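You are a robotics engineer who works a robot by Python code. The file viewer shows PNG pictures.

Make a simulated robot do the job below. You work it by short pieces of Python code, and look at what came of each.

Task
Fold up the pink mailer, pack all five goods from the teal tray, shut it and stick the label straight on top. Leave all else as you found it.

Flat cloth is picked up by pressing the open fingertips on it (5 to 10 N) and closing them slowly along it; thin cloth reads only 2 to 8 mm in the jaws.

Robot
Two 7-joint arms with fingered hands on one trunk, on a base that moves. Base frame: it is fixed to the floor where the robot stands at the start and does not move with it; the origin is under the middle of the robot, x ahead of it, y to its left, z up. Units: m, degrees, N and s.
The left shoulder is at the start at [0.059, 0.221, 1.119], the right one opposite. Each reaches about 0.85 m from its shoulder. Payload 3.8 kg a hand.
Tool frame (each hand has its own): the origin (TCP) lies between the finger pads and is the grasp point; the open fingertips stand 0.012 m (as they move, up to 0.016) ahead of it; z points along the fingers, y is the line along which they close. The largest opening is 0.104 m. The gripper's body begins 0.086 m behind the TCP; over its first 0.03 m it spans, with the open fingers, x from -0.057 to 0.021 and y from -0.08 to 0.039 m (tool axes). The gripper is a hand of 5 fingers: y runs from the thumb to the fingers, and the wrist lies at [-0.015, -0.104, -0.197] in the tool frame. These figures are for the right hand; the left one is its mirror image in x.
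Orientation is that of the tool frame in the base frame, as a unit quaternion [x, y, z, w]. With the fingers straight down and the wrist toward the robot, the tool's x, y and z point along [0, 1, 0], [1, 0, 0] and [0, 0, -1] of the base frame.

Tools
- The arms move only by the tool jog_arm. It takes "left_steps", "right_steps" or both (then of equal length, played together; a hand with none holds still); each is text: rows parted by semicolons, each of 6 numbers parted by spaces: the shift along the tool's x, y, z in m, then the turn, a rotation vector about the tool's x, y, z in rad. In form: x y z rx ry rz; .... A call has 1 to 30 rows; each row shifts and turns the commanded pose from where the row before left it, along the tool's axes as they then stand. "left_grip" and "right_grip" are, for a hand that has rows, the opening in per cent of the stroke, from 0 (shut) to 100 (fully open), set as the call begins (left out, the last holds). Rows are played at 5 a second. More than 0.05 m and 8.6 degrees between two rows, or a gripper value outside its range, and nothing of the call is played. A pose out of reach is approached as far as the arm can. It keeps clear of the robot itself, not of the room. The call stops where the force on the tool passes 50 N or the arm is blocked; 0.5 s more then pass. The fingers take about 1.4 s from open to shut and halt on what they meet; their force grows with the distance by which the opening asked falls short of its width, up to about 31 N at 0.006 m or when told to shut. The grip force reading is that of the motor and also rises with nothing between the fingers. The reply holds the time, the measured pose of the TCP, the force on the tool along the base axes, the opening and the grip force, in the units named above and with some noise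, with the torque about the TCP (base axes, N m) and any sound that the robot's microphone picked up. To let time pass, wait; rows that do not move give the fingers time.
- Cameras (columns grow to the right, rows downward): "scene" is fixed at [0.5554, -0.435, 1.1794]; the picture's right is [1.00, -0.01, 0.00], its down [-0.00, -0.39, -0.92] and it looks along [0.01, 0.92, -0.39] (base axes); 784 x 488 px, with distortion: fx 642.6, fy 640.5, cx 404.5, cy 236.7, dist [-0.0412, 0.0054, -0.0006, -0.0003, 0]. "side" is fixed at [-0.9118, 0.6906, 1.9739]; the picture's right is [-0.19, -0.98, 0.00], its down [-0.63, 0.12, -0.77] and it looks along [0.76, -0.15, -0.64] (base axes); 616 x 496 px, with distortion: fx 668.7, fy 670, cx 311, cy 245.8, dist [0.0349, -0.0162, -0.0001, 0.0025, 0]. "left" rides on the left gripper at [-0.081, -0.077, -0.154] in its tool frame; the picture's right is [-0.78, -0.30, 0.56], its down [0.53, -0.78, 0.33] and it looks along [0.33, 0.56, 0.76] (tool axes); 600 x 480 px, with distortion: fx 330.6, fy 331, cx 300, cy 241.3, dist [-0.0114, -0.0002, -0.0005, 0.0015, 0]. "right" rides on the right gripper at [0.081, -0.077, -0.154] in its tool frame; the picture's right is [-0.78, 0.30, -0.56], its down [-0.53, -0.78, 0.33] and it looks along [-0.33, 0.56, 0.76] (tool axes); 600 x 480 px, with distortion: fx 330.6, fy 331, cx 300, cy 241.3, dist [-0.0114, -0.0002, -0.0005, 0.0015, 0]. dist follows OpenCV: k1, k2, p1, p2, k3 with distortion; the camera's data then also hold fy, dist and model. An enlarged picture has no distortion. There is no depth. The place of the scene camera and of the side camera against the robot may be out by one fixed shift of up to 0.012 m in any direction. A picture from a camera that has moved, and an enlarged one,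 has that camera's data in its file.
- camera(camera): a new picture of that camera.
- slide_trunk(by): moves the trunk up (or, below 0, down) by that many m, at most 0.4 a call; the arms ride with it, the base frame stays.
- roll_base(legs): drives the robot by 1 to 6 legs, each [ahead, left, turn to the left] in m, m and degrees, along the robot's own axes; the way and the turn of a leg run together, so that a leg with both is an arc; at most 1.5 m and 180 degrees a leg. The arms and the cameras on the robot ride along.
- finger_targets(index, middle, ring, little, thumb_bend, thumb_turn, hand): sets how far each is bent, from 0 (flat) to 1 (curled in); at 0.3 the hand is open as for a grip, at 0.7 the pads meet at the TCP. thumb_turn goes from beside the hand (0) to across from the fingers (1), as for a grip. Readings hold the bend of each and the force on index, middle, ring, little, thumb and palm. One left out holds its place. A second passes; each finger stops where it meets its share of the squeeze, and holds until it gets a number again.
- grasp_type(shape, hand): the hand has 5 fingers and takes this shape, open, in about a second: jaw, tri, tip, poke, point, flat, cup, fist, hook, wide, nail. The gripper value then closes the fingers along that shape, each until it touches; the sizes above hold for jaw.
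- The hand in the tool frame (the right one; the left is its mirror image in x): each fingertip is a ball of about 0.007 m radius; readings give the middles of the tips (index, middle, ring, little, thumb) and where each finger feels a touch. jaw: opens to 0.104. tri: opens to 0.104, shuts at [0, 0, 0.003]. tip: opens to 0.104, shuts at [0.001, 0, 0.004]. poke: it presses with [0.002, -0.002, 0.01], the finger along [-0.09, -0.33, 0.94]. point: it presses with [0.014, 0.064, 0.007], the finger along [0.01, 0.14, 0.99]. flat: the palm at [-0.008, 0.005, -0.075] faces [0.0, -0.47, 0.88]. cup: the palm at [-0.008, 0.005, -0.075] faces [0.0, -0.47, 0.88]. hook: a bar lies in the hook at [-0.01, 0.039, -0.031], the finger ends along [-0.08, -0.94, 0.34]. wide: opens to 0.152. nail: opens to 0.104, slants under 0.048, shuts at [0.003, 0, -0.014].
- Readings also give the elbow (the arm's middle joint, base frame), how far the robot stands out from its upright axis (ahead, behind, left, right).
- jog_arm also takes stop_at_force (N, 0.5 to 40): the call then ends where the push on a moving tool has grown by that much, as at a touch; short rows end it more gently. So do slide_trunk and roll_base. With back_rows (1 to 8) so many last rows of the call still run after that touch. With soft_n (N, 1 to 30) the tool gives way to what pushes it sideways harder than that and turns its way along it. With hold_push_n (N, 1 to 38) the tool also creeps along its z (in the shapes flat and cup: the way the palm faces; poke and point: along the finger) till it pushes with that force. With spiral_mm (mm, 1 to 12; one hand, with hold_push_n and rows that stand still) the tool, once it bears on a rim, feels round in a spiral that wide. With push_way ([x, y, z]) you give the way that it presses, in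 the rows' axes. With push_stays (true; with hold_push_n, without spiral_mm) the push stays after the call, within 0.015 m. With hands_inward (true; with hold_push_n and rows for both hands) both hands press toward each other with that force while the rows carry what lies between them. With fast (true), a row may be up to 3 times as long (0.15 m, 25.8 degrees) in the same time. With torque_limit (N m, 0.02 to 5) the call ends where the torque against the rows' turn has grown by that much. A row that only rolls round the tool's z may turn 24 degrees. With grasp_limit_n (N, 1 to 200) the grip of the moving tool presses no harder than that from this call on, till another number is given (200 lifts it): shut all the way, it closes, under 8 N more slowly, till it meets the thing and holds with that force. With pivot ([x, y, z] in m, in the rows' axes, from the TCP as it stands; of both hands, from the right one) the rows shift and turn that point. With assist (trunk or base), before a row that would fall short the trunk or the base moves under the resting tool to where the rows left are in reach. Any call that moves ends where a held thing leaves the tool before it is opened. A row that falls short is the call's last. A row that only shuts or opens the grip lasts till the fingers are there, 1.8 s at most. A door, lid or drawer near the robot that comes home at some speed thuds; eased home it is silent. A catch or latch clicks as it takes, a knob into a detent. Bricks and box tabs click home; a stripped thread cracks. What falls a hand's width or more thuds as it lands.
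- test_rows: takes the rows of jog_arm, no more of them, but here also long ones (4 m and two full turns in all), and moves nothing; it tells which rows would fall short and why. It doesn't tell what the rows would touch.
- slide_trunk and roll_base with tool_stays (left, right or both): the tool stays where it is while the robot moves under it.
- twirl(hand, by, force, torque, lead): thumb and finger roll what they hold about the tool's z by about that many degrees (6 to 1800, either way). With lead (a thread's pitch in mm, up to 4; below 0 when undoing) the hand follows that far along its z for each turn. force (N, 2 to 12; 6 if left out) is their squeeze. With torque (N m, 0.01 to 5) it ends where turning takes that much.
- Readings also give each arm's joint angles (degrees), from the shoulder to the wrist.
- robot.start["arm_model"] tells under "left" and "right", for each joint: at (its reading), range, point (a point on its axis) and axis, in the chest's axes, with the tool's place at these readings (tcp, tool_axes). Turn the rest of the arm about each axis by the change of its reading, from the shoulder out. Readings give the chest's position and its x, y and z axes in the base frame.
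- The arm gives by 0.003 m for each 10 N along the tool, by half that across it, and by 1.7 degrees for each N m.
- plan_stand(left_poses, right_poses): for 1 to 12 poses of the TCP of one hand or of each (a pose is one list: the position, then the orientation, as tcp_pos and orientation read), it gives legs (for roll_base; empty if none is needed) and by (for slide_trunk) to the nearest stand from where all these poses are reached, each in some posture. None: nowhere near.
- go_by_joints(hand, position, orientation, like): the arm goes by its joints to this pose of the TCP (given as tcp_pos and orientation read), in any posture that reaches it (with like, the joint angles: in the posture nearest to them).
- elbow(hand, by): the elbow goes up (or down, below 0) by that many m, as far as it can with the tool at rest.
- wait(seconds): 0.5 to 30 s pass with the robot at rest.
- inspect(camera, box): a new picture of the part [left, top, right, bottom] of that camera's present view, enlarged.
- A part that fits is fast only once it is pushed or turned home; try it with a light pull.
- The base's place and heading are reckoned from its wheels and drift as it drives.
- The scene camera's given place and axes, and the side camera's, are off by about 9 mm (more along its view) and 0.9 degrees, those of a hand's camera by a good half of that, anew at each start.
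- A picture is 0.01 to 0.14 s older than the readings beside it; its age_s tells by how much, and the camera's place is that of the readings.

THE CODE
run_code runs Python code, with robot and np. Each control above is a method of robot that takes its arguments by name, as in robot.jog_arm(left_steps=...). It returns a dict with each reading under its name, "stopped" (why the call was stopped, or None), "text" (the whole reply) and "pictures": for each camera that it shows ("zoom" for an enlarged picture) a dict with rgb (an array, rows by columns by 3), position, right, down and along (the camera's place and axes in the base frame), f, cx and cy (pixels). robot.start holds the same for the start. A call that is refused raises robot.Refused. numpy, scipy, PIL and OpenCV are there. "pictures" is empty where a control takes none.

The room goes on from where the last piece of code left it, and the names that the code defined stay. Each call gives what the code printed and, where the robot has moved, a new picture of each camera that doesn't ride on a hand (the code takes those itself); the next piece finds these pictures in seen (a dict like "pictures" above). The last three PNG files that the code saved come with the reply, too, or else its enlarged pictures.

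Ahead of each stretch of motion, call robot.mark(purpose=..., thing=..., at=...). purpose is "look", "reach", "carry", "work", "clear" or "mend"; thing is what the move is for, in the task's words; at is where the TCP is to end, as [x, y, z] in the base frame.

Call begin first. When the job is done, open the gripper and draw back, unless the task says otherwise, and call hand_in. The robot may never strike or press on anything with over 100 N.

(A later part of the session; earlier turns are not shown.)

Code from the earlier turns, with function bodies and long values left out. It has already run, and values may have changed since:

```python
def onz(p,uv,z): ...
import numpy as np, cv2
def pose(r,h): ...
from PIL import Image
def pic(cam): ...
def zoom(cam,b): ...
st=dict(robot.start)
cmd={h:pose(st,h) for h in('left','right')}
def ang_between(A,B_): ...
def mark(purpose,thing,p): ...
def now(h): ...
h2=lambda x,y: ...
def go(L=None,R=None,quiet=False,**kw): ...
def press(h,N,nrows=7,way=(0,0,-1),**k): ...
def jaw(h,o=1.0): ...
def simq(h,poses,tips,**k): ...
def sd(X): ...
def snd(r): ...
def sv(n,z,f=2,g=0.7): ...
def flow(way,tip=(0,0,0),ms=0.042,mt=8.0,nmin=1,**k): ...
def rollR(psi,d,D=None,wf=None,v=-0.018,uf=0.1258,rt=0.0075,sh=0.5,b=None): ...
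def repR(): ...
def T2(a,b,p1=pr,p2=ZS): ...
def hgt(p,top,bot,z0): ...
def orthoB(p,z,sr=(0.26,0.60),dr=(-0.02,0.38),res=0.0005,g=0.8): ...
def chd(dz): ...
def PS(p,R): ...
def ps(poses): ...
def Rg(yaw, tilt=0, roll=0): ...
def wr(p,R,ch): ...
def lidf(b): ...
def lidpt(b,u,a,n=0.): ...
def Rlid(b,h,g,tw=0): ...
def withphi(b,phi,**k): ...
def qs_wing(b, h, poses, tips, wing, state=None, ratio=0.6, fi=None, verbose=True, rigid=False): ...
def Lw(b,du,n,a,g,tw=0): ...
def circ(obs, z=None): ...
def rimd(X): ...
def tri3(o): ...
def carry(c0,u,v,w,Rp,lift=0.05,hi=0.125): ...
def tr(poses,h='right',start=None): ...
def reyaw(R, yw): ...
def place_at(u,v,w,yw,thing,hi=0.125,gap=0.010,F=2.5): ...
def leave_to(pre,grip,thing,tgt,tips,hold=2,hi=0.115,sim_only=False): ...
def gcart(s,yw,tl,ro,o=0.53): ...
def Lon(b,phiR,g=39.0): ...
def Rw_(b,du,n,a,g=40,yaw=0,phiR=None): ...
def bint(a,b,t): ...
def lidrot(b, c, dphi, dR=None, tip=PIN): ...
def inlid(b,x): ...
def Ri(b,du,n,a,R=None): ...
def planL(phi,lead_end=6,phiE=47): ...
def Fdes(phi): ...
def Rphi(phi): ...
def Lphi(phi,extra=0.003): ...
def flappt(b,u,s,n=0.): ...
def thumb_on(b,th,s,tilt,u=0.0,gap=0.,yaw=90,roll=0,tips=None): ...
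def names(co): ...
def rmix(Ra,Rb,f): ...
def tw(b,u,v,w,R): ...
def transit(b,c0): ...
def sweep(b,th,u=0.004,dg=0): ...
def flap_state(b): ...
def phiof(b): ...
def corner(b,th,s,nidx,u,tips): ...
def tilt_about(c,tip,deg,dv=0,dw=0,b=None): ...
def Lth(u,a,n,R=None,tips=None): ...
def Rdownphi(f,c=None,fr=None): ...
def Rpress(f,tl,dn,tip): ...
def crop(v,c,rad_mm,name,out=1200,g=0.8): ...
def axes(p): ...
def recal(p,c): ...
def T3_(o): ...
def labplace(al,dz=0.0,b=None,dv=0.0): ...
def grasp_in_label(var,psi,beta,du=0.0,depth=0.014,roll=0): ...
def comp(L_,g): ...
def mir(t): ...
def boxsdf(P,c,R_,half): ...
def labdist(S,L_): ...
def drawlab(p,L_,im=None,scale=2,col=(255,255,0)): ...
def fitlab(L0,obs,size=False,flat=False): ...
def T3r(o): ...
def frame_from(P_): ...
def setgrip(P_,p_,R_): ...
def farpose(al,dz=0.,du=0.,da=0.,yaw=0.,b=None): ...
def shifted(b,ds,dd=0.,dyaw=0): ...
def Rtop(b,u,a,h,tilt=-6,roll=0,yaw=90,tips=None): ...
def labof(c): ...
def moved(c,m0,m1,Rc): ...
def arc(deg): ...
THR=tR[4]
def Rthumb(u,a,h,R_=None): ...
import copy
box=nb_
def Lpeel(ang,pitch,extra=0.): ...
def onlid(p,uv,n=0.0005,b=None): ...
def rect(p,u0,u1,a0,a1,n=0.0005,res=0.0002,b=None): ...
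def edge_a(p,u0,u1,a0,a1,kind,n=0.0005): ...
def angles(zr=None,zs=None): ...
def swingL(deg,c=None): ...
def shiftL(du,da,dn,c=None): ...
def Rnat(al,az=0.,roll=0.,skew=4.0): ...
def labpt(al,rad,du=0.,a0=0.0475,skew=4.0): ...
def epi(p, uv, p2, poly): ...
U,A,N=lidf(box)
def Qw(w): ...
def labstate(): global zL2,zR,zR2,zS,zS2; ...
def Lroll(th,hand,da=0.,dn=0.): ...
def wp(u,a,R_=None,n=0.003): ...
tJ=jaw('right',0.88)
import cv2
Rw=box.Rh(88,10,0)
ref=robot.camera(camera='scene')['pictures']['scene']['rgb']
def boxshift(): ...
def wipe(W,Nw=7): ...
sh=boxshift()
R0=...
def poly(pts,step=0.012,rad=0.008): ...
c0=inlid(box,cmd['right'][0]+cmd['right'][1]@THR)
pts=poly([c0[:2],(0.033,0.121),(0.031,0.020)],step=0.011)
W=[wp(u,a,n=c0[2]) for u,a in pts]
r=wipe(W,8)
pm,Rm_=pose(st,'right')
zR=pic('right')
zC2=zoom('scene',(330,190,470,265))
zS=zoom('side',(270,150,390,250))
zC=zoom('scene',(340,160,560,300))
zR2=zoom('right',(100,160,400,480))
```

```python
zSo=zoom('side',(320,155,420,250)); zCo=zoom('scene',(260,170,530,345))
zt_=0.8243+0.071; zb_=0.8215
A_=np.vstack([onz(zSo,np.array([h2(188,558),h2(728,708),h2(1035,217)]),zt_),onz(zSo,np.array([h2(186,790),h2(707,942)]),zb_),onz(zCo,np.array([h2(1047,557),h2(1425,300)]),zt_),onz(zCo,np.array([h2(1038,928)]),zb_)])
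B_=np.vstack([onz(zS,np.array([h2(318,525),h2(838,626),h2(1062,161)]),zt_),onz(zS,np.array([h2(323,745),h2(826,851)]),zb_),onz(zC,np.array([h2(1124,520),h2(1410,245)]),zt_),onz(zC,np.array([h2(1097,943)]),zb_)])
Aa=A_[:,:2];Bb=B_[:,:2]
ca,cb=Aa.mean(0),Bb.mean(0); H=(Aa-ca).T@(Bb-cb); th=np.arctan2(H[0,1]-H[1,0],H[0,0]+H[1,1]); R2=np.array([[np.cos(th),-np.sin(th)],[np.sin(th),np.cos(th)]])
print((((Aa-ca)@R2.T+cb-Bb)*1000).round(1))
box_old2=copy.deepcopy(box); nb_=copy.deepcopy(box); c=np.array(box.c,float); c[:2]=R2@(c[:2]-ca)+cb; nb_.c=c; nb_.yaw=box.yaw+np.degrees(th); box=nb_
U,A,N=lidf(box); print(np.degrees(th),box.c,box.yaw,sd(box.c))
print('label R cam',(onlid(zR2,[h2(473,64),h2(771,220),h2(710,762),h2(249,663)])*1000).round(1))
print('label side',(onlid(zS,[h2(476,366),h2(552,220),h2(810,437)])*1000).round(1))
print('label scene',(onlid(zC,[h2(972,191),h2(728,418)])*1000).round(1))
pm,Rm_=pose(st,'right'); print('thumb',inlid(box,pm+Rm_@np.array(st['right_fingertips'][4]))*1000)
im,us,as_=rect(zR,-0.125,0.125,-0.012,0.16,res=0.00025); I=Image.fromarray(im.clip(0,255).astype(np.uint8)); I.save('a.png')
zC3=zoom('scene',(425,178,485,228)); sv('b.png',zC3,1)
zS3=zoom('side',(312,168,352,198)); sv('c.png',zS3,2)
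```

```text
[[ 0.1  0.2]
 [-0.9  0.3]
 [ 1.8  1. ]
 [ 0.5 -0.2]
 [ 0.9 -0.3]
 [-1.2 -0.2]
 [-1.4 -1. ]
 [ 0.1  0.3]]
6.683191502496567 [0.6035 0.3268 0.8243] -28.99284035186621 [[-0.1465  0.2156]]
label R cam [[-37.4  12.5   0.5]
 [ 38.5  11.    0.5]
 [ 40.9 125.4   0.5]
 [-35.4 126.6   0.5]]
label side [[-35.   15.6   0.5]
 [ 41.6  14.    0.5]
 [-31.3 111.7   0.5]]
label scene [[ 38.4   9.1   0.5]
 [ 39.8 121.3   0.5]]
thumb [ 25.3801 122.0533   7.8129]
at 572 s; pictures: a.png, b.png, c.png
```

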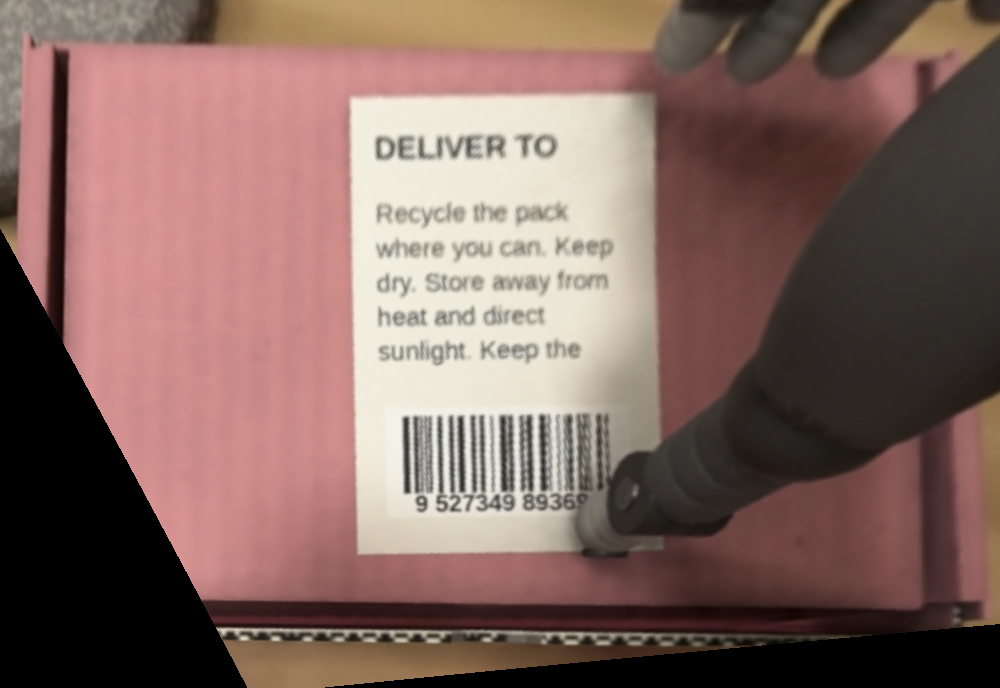

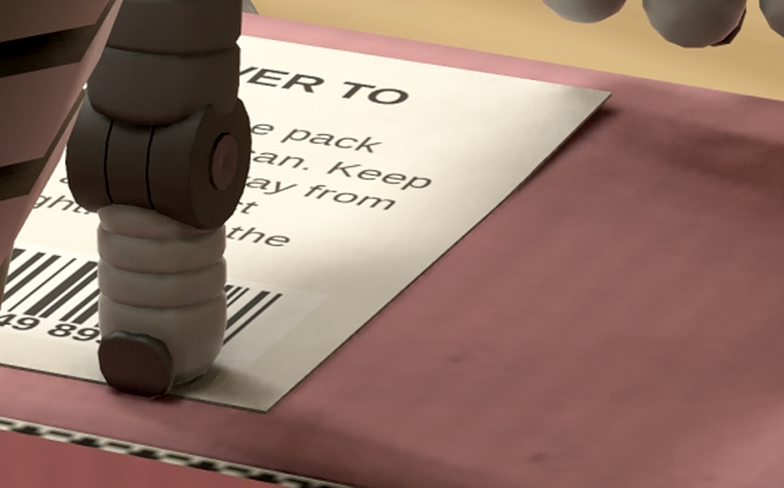

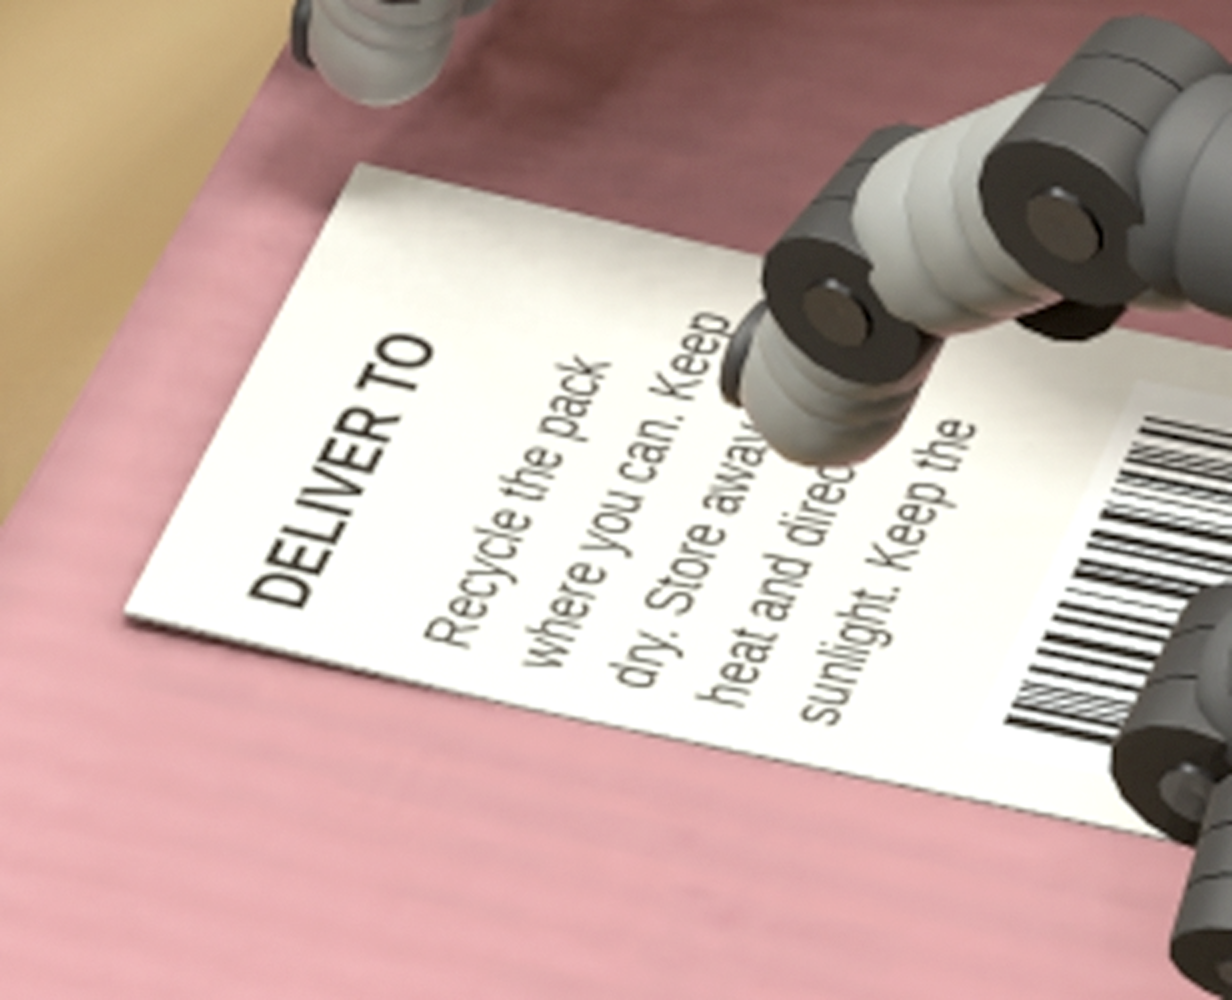

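```python
ref=robot.camera(camera='scene')['pictures']['scene']['rgb']
def boxshift():
    im=robot.camera(camera='scene')['pictures']['scene']['rgb']
    g=lambda x:(x[...,0].astype(np.float32)-x[...,1])/(x.astype(np.float32).sum(-1)+1)
    t=g(ref)[225:300,465:548]; s=g(im)[185:350,405:590]
    m=cv2.matchTemplate(s,t,cv2.TM_CCOEFF_NORMED); _,v,_,l=cv2.minMaxLoc(m); return (l[0]-60,l[1]-40,round(v,2))
Rw=box.Rh(84,10,0); print(ang_between(Rw,cmd['right'][1]))
c0=inlid(box,cmd['right'][0]+cmd['right'][1]@THR); print(c0*1000)
def hop(u,a):
    c=cmd['right']; c0=inlid(box,c[0]+c[1]@THR)
    return flow([c,wp(c0[0]+(u-c0[0])*0.05,c0[1]-0.004,c[1],n=0.018),wp(u,a+0.008,n=0.018),wp(u,a,n=0.0085)],ms=0.028)
def stroke(u0,u1,a1=0.118):
    c=cmd['right']; c0=inlid(box,c[0]+c[1]@THR); n=c0[2]
    ss=[0.02,0.06,0.12,0.2,0.3,0.42,0.54,0.66,0.78,0.89,0.97,1.0]
    return [wp(u0+(u1-u0)*s,c0[1]+(a1-c0[1])*s,n=n+0.002*s) for s in ss]
W=hop(0.024,0.0145); print(len(W),tr(W),[(inlid(box,p+R@THR)*1000).round(0).tolist() for p,R in W])
simq('right',W,tJ,box=box,other=now('left'),thr=0.008)
for P in (wp(0.026,0.118,n=0.006),wp(-0.02,0.0145,n=0.006),wp(-0.018,0.118,n=0.006)):
    print(tr([P])); simq('right',[P],tJ,box=box,other=now('left'),thr=0.03,skip=('lid',))
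```

```text
2.6831915024965762
[ 27.0453 120.4102   5.0383]
7 OK [[27.0, 117.0, 18.0], [27.0, 107.0, 19.0], [26.0, 88.0, 20.0], [25.0, 62.0, 20.0], [24.0, 38.0, 19.0], [24.0, 23.0, 18.0], [24.0, 15.0, 9.0]]
   0  thumb/lid:8 
   5  thumb/lid:8 
   6  thumb/lid:-2 ('q', [70.0, 34.0, -69.0, 80.0, -136.0, 51.0, -146.0], 'elb', [0.12, -0.35, 0.27])
OK
   0  index/B:14 middle/B:15 thumb/flap:15 ring/B:19 thumb/F:22 ('q', [62.0, 53.0, -68.0, 106.0, -141.0, 53.0, -135.0], 'elb', [0.16, -0.44, 0.27])
OK
   0  thumb/B:8 ('q', [69.0, 31.0, -69.0, 83.0, -141.0, 54.0, -140.0], 'elb', [0.1, -0.34, 0.26])
OK
   0  index/B:14 middle/B:15 thumb/flap:15 ring/B:19 thumb/F:22 ('q', [62.0, 49.0, -69.0, 109.0, -146.0, 58.0, -130.0], 'elb', [0.15, -0.42, 0.26])
at 572 s; pictures: scene, side
```

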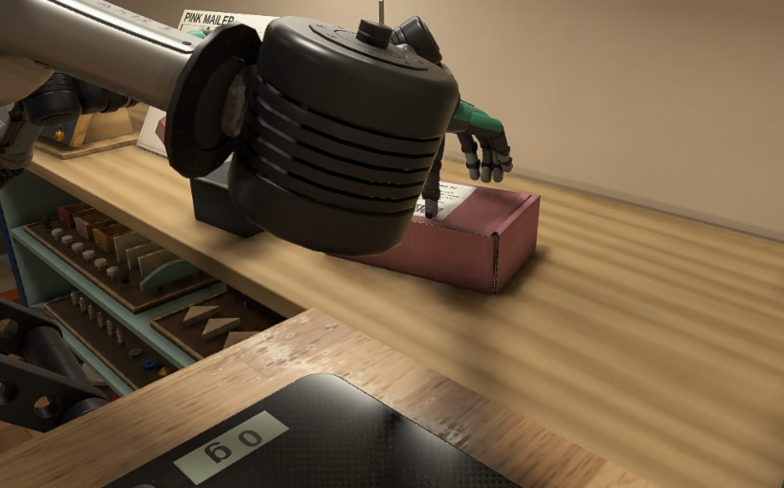

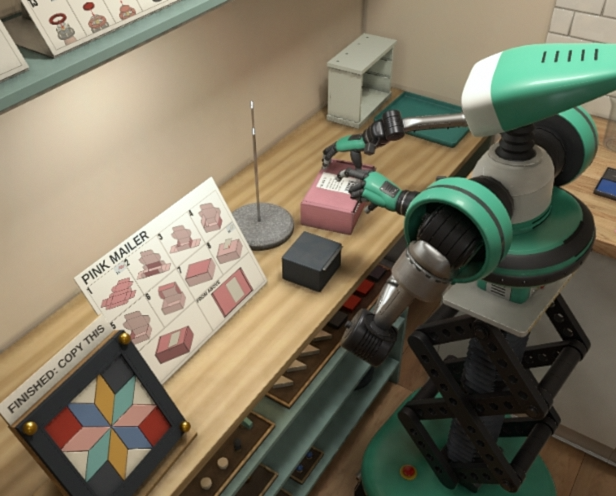

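```python
def hop(u,a):
    c=cmd['right']; c0=inlid(box,c[0]+c[1]@THR)
    return flow([c,wp(c0[0]+(u-c0[0])*0.05,c0[1]-0.004,c[1],n=0.018),wp(u,a+0.008,n=0.018),wp(u,a,n=0.0098)],ms=0.028)
W=hop(0.024,0.0145)
mark('reach','label',W[-1][0])
r=go(R=W,quiet=True); print(r['stopped'],st['right_wrist_force'])
mark('work','label',wp(0.026,0.118,n=0.007)[0])
r=press('right',7,nrows=4,way=tuple(-N))
pm,Rm_=pose(st,'right'); print('thumb',inlid(box,pm+Rm_@np.array(st['right_fingertips'][4]))*1000,'touch',inlid(box,pm+Rm_@np.array(st['right_touch'][4]))*1000)
zR=pic('right'); sv('a.png',zR,2)
zS3=zoom('side',(312,168,352,198)); sv('c.png',zS3,2)
```

```text
None [0.5, 0.6, 0.8]
t 574.6 stopped: None
  left {'tcp_pos': [0.3823, 0.341, 1.0228], 'wrist_force': [0.1, 0.5, 0.8], 'torque': [-0.01, -0.01, 0.01], 'width': 0.0945, 'finger forces': [0.1, 0.1, 0.1, 0.0, 0.1, 0.0]}
  right {'tcp_pos': [0.6842, 0.4076, 0.9168], 'wrist_force': [0.4, 0.2, 5.9], 'torque': [-0.27, 0.22, 0.01], 'width': 0.0919, 'finger forces': [0.0, 0.0, 0.1, 0.0, 5.8, 0.0]}
  + left_mean force [-0.04, -0.17, 0.35]
  + right_mean force [0.23, 0.31, 3.06]
  + right_touch [None, None, None, None, [0.0025, -0.0598, 0.0086]]
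  + right joints allow a turn about the tool's z of [100.0, -10.0]
  err right [ 2.2  0.4 -3.9] 0.6 elbow [0.5375, -0.0329, 1.0961] [70.0, 34.2, -69.2, 79.0, -135.1, 50.5, -146.2]
thumb [25.5892 14.0783  6.758 ] touch [22.7926 18.0071 -0.0393]
at 575 s; pictures: scene, side, a.png, c.png
```

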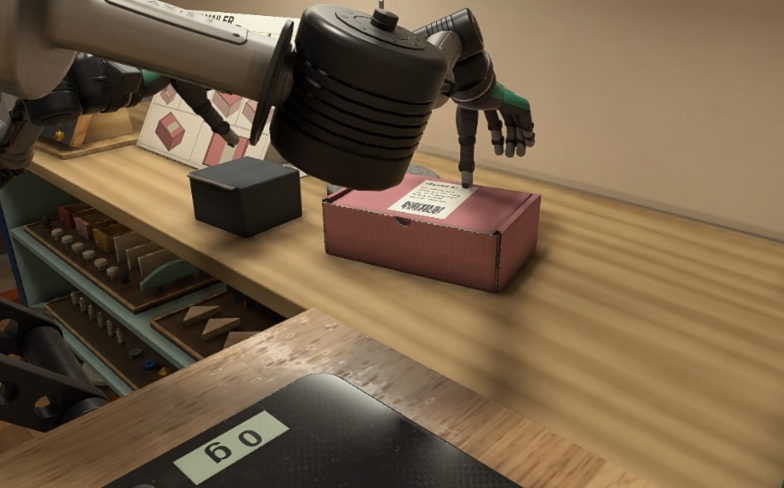

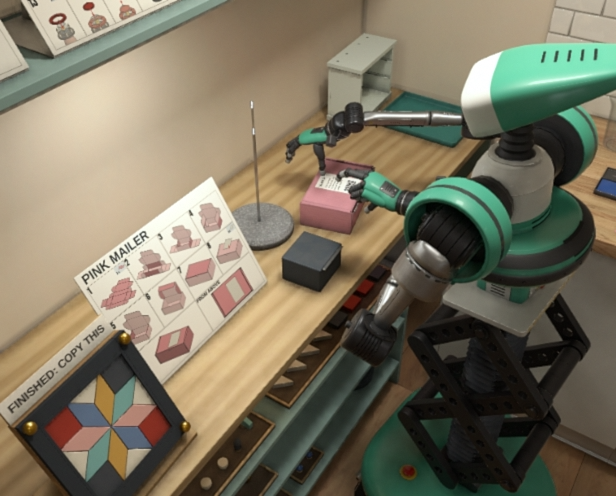

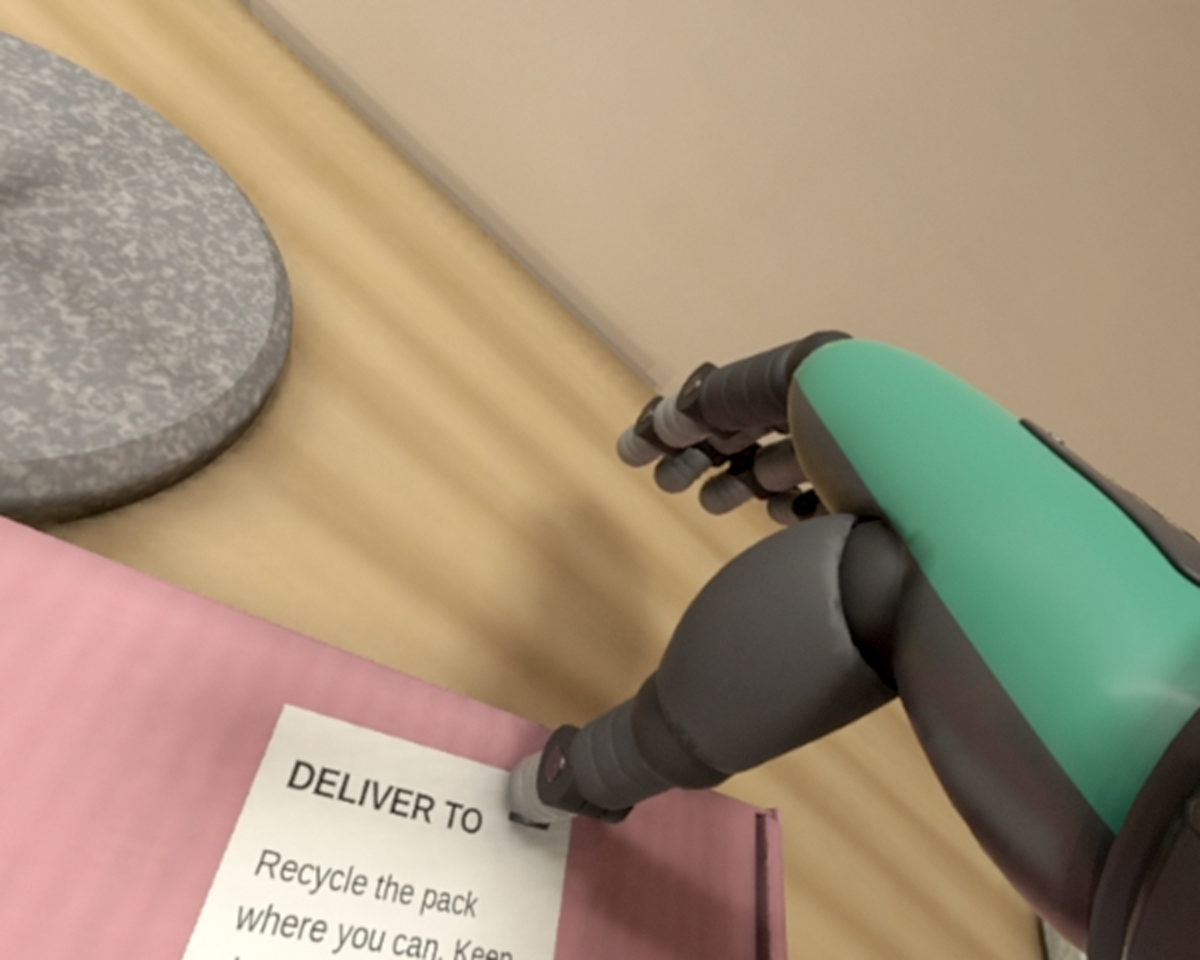

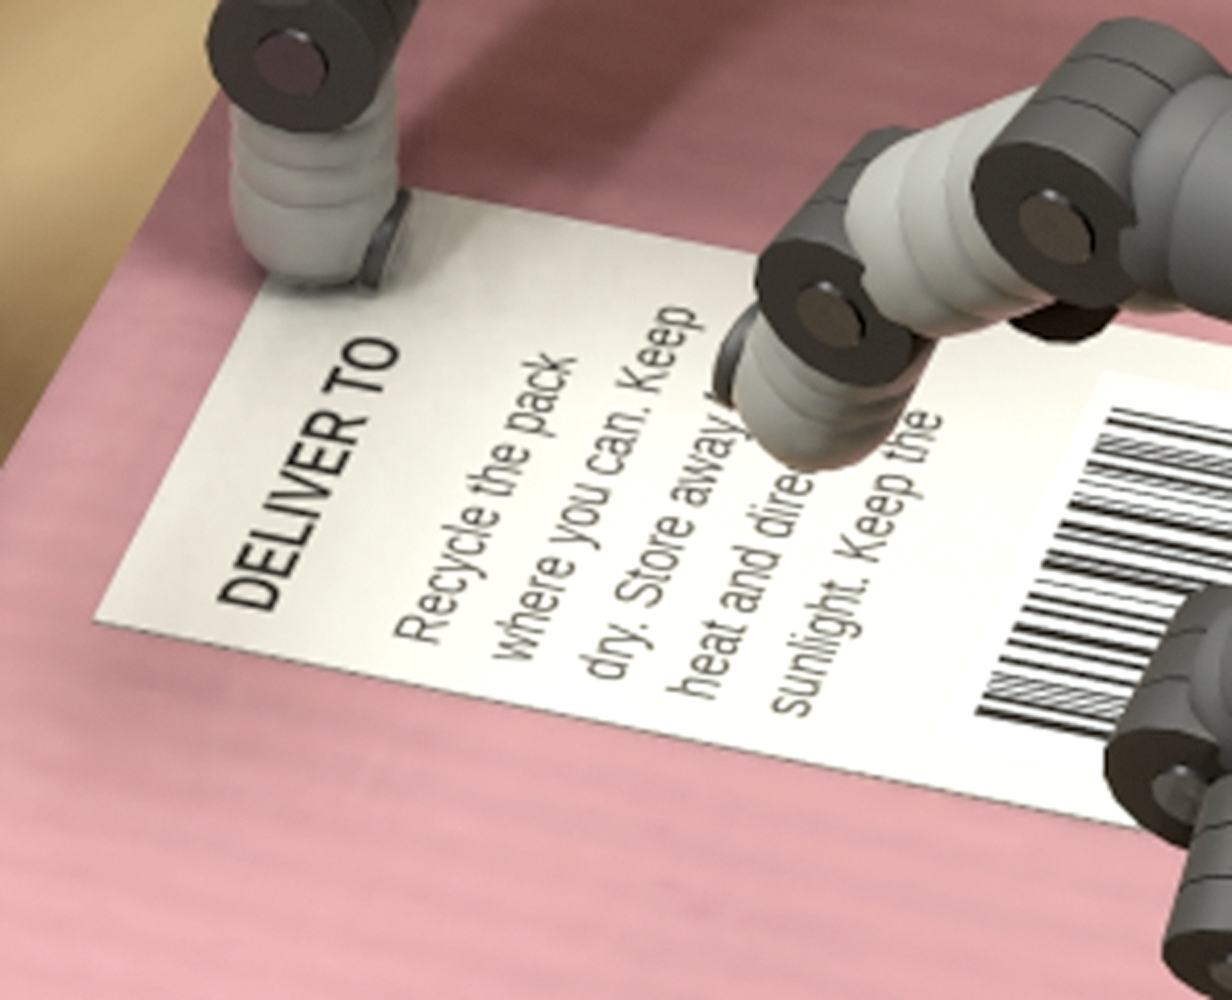

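```python
ref=robot.camera(camera='scene')['pictures']['scene']['rgb']
W=stroke(0.0245,0.026,0.115)
r=wipe(W,7); snd(r); sh=boxshift(); print('box shift px',sh)
pm,Rm_=pose(st,'right'); print('thumb',inlid(box,pm+Rm_@np.array(st['right_fingertips'][4]))*1000)
zR=pic('right'); sv('a.png',zR,2)
zS3=zoom('side',(312,168,352,198)); sv('c.png',zS3,2)
zC3=zoom('scene',(410,170,490,230)); sv('b.png',zC3,1)
```

```text
t 577.4 stopped: None
  left {'tcp_pos': [0.382, 0.3421, 1.0232], 'wrist_force': [-0.3, -1.1, -0.1], 'torque': [0.0, 0.0, 0.01], 'width': 0.0945, 'finger forces': [0.1, 0.0, 0.0, 0.0, 0.0, 0.0]}
  right {'tcp_pos': [0.633, 0.3206, 0.9143], 'wrist_force': [1.3, 2.7, 8.0], 'torque': [-0.29, 0.26, -0.06], 'width': 0.0904, 'finger forces': [0.0, 0.1, 0.0, 0.0, 7.9, 0.1]}
  + right_touch [None, None, None, None, [0.0033, -0.06, 0.0088]]
  + right joints allow a turn about the tool's z of [330.0, -20.0]
  err right [-2.2  1.9  3. ] 0.6 elbow [0.5351, -0.1304, 1.0955] [63.0, 52.4, -68.4, 105.6, -140.0, 53.4, -135.7]
box shift px (0, 0, 0.95)
thumb [ 22.6842 112.9476   9.4307]
at 577 s; pictures: scene, side, a.png, c.png, b.png
```

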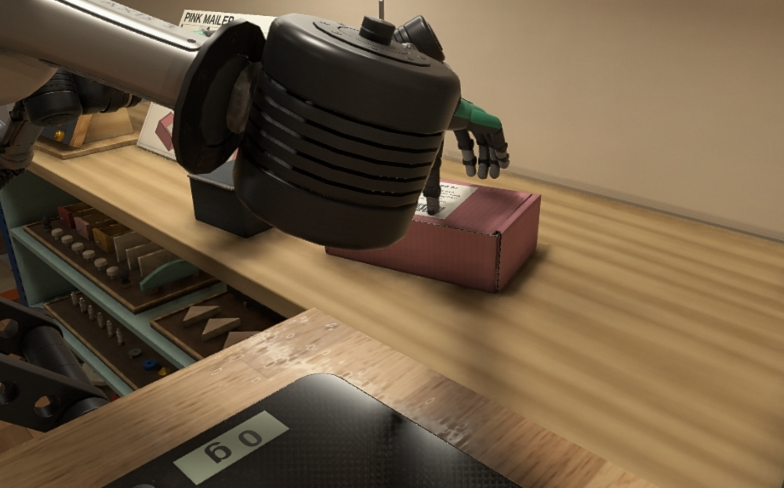

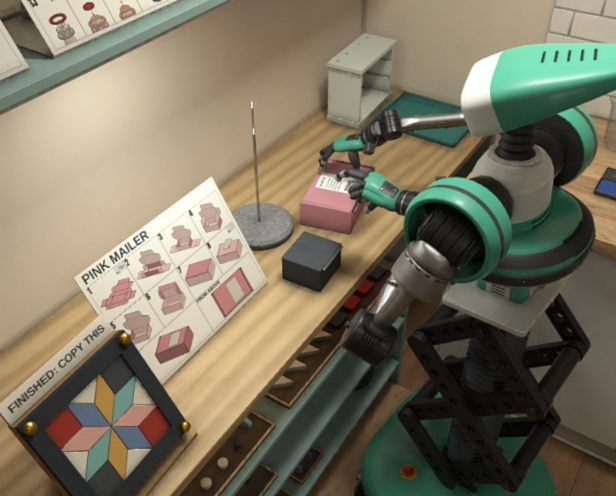

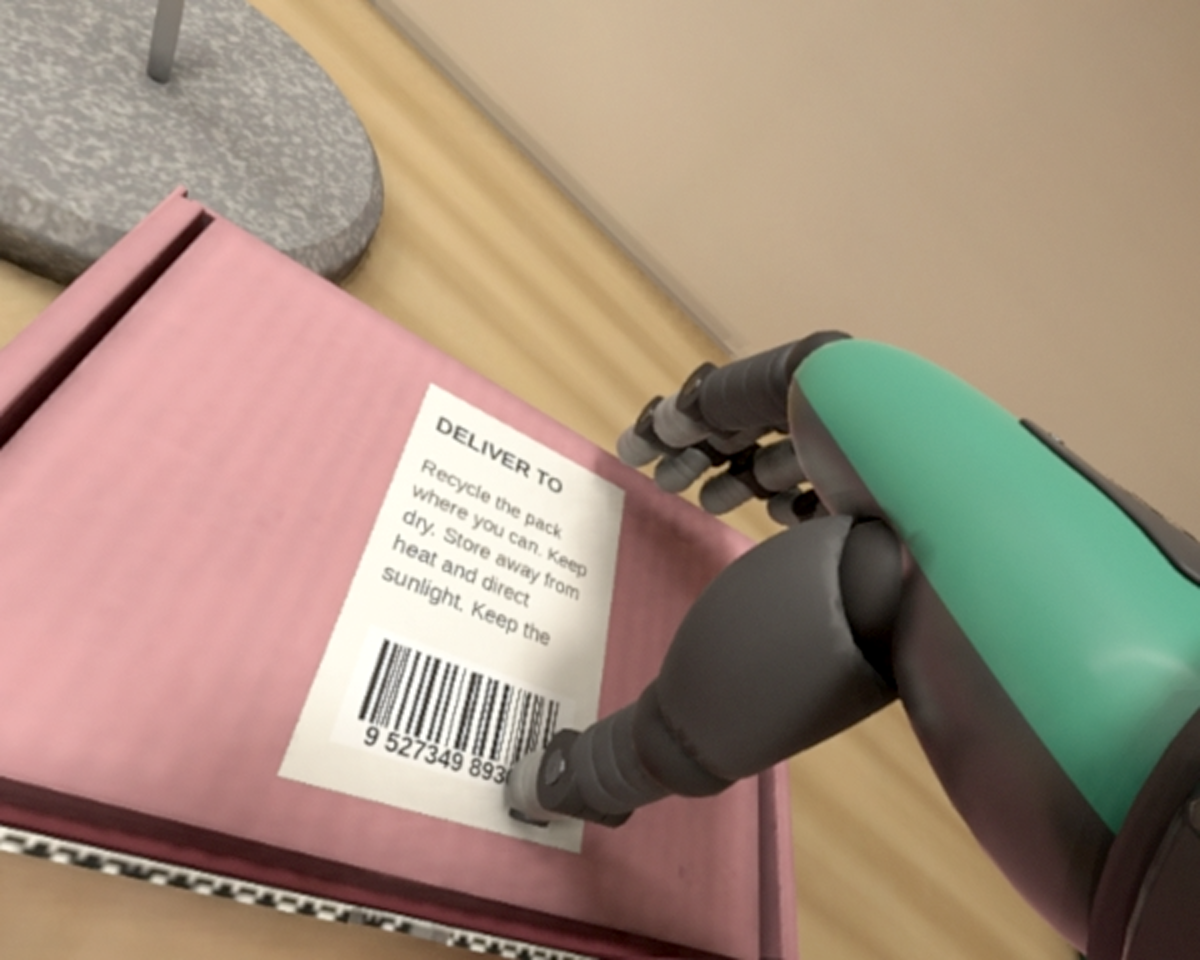

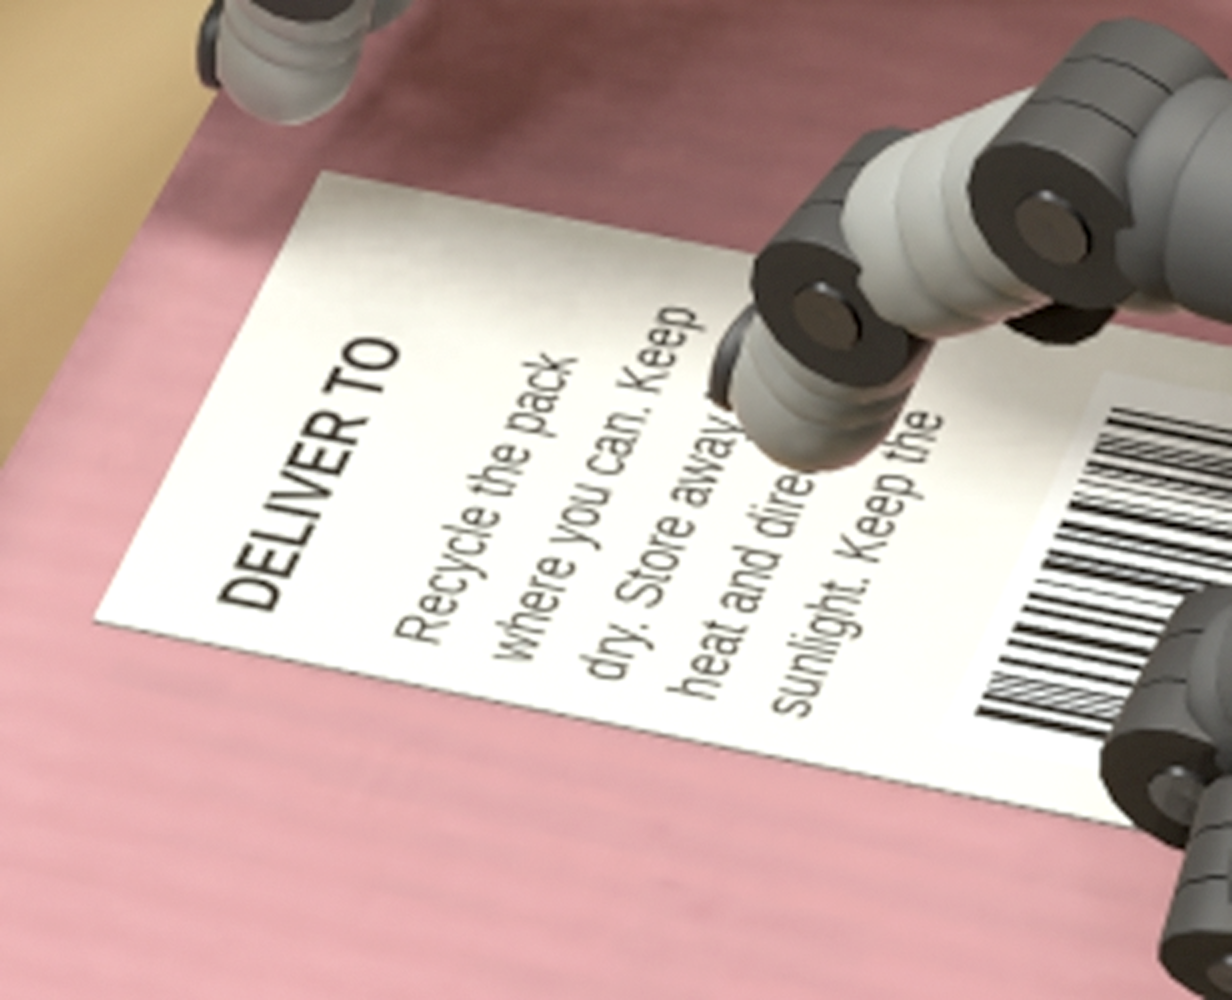

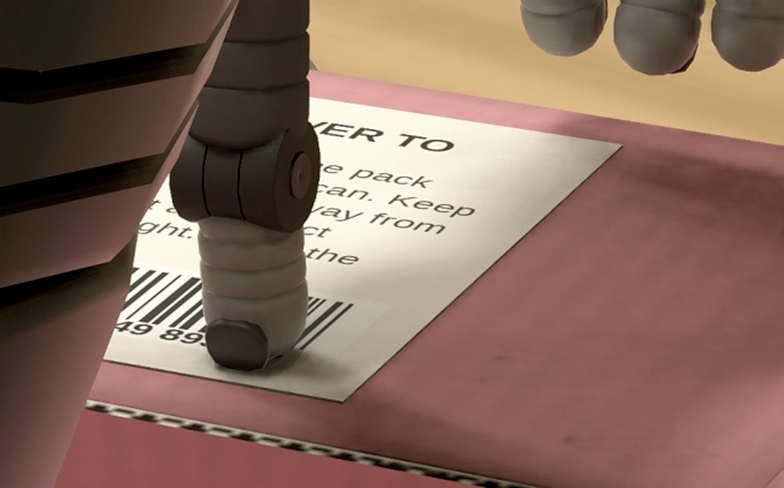

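```python
def hop(u,a):
    c=cmd['right']; c0=inlid(box,c[0]+c[1]@THR); first=wp(c0[0],c0[1],c[1],n=0.015)
    return [first]+flow([first,wp(c0[0]+(u-c0[0])*0.15,c0[1]-0.015,c[1],n=0.021),wp(u+0.002,a+0.008,n=0.018),wp(u,a,n=0.0098)],ms=0.028)
W=hop(-0.017,0.0125); res=tr(W); print(len(W),res)
if res=='OK':
    mark('reach','label',W[-1][0])
    r=go(R=W,quiet=True); print(r['stopped'],st['right_wrist_force'])
    mark('work','label',wp(-0.014,0.118,n=0.007)[0])
    r=press('right',7,nrows=4,way=tuple(-N),quiet=True); print(st['right_wrist_force'],boxshift())
    W=stroke(-0.017,-0.014,0.118)
    r=wipe(W,7); snd(r); print('box shift px',boxshift())
    pm,Rm_=pose(st,'right'); print('thumb',inlid(box,pm+Rm_@np.array(st['right_fingertips'][4]))*1000)
    zR=pic('right'); sv('a.png',zR,2)
    zC3=zoom('scene',(410,170,490,230)); sv('b.png',zC3,1)
```

```text
7 OK
None [-0.7, 0.8, -1.0]
[0.0, -0.3, 6.7] (0, 0, 0.97)
t 582.9 stopped: None
  left {'tcp_pos': [0.382, 0.342, 1.0233], 'wrist_force': [0.3, 0.6, -0.7], 'torque': [0.0, 0.0, -0.02], 'width': 0.0945, 'finger forces': [0.0, 0.1, 0.0, 0.1, 0.0, 0.0]}
  right {'tcp_pos': [0.5984, 0.337, 0.9136], 'wrist_force': [1.2, 1.8, 8.3], 'torque': [-0.33, 0.27, -0.06], 'width': 0.0897, 'finger forces': [0.0, 0.1, 0.1, 0.0, 7.9, 0.0]}
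  + right_touch [None, None, None, None, [0.003, -0.06, 0.009]]
  + right joints allow a turn about the tool's z of [350.0, -30.0]
  err right [-0.4  1.6  2.1] 0.5 elbow [0.5348, -0.1128, 1.0924] [63.1, 49.2, -69.8, 108.8, -144.6, 57.9, -130.1]
box shift px (0, 0, 0.97)
thumb [-13.4477 115.6504   9.0769]
at 583 s; pictures: scene, side, a.png, b.png
```

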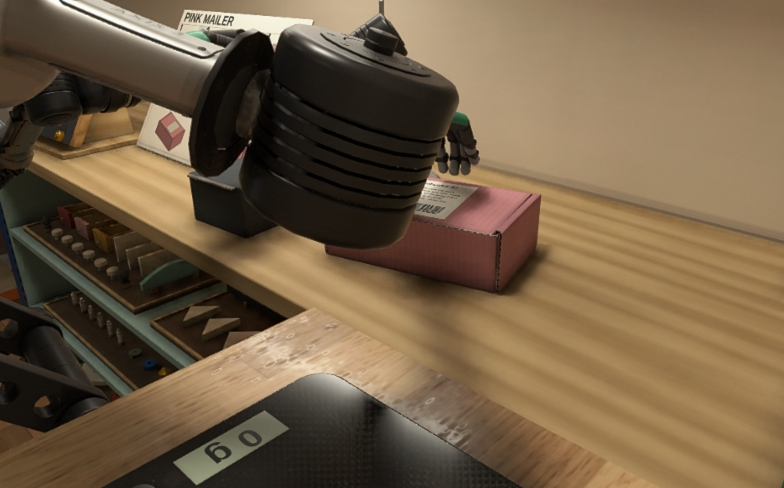

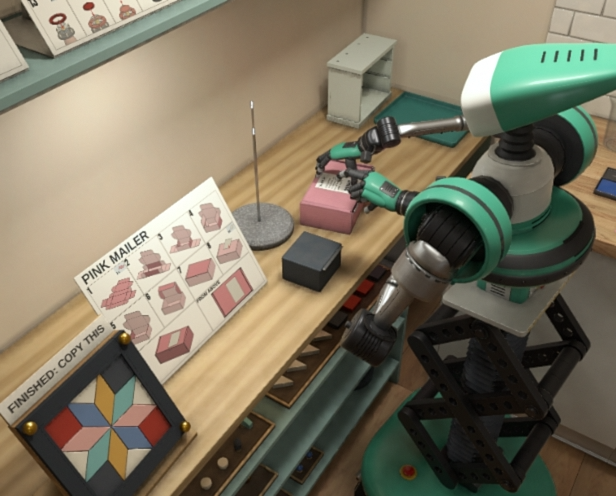

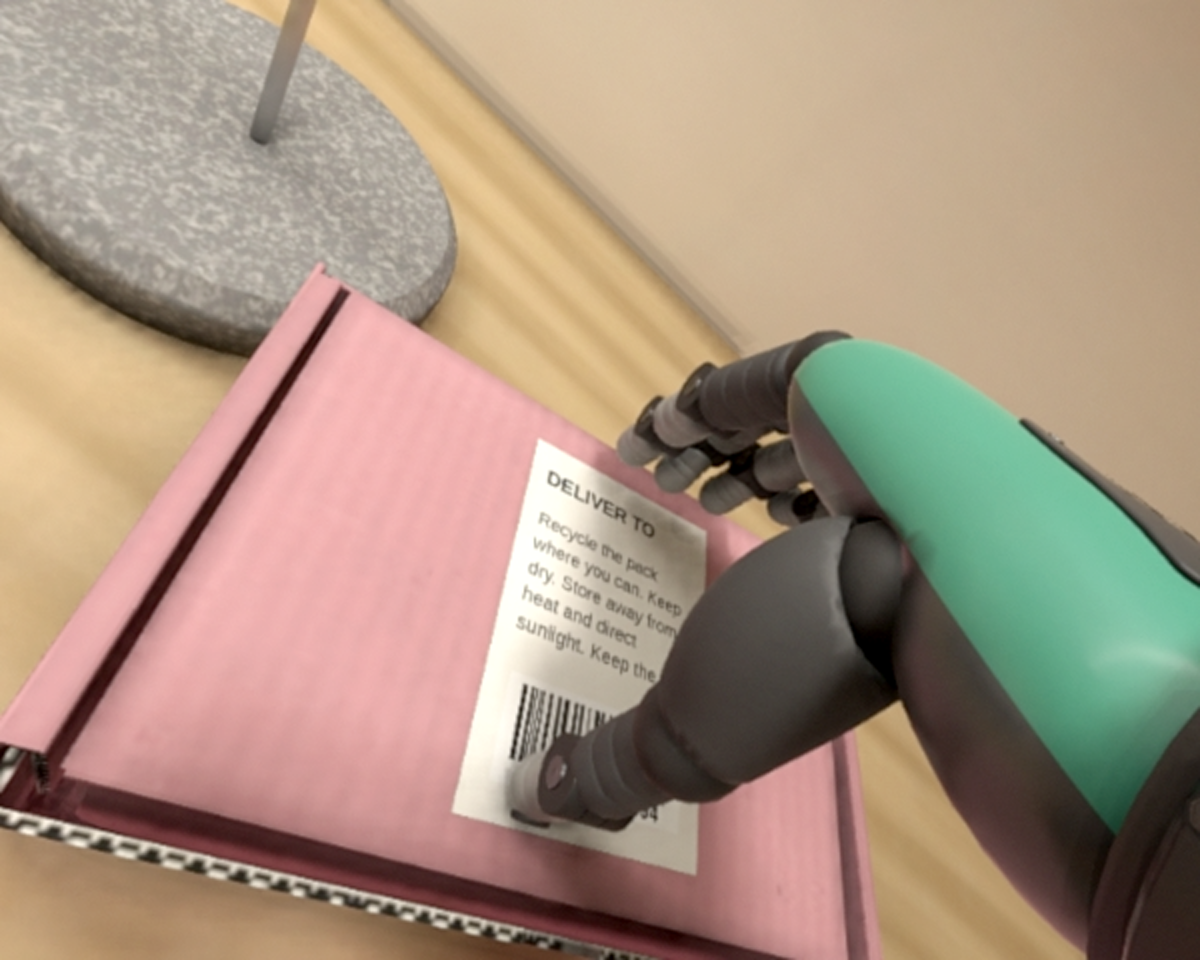

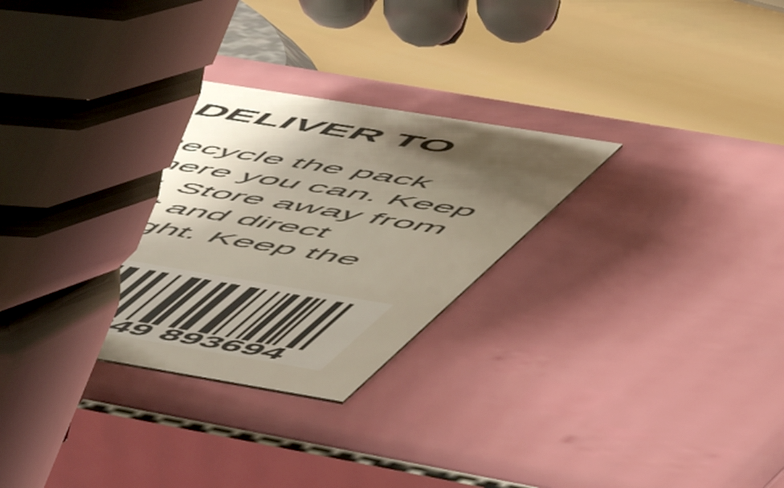

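```python
c=cmd['right']; c0=inlid(box,c[0]+c[1]@THR); first=wp(c0[0],c0[1],c[1],n=0.017)
Rf=box.Rh(84,14,0); Pf=wp(0.02,0.165,Rf,n=0.155)
W=[first]+flow([first,wp(c0[0]+0.004,c0[1]+0.008,c[1],n=0.06),Pf],ms=0.035)
res=tr(W); print(len(W),res)
o,q=simq('right',W,jaw('right',1.0),box=box,other=now('left'),thr=0.03,skip=('lid','B','F','flap'))
if res=='OK':
    mark('clear','pink mailer',Pf[0])
    r=go(R=W,right_grip=100); snd(r); print('box shift px',boxshift())
    zR=pic('right'); sv('a.png',zR,2)
    zC=zoom('scene',(310,160,560,315)); sv('b.png',zC,2)
    zS=zoom('side',(285,150,390,240)); sv('c.png',zS,2)
```

```text
7 OK
   6   ('q', [72.0, 65.0, -59.0, 125.0, -127.0, 65.0, -135.0], 'elb', [0.18, -0.48, 0.33])
t 584.9 stopped: None
  left {'tcp_pos': [0.3825, 0.3421, 1.0231], 'wrist_force': [0.6, 0.7, 0.9], 'torque': [0.01, 0.02, 0.0], 'width': 0.0945, 'finger forces': [0.0, 0.0, 0.0, 0.1, 0.0, 0.1]}
  right {'tcp_pos': [0.6003, 0.2686, 1.0579], 'wrist_force': [-0.5, -0.4, -0.2], 'torque': [-0.02, 0.0, -0.01], 'width': 0.1038, 'finger forces': [0.0, 0.0, 0.0, 0.1, 0.1, 0.0]}
  + right joints allow a turn about the tool's z of [320.0, -20.0]
  err right [-0.8 -1.1 -2.8] 0.6 elbow [0.5326, -0.1829, 1.1508] [71.7, 65.9, -59.0, 125.5, -127.5, 64.8, -134.2]
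box shift px (0, 0, 0.96)
at 585 s; pictures: scene, side, a.png, b.png, c.png
```

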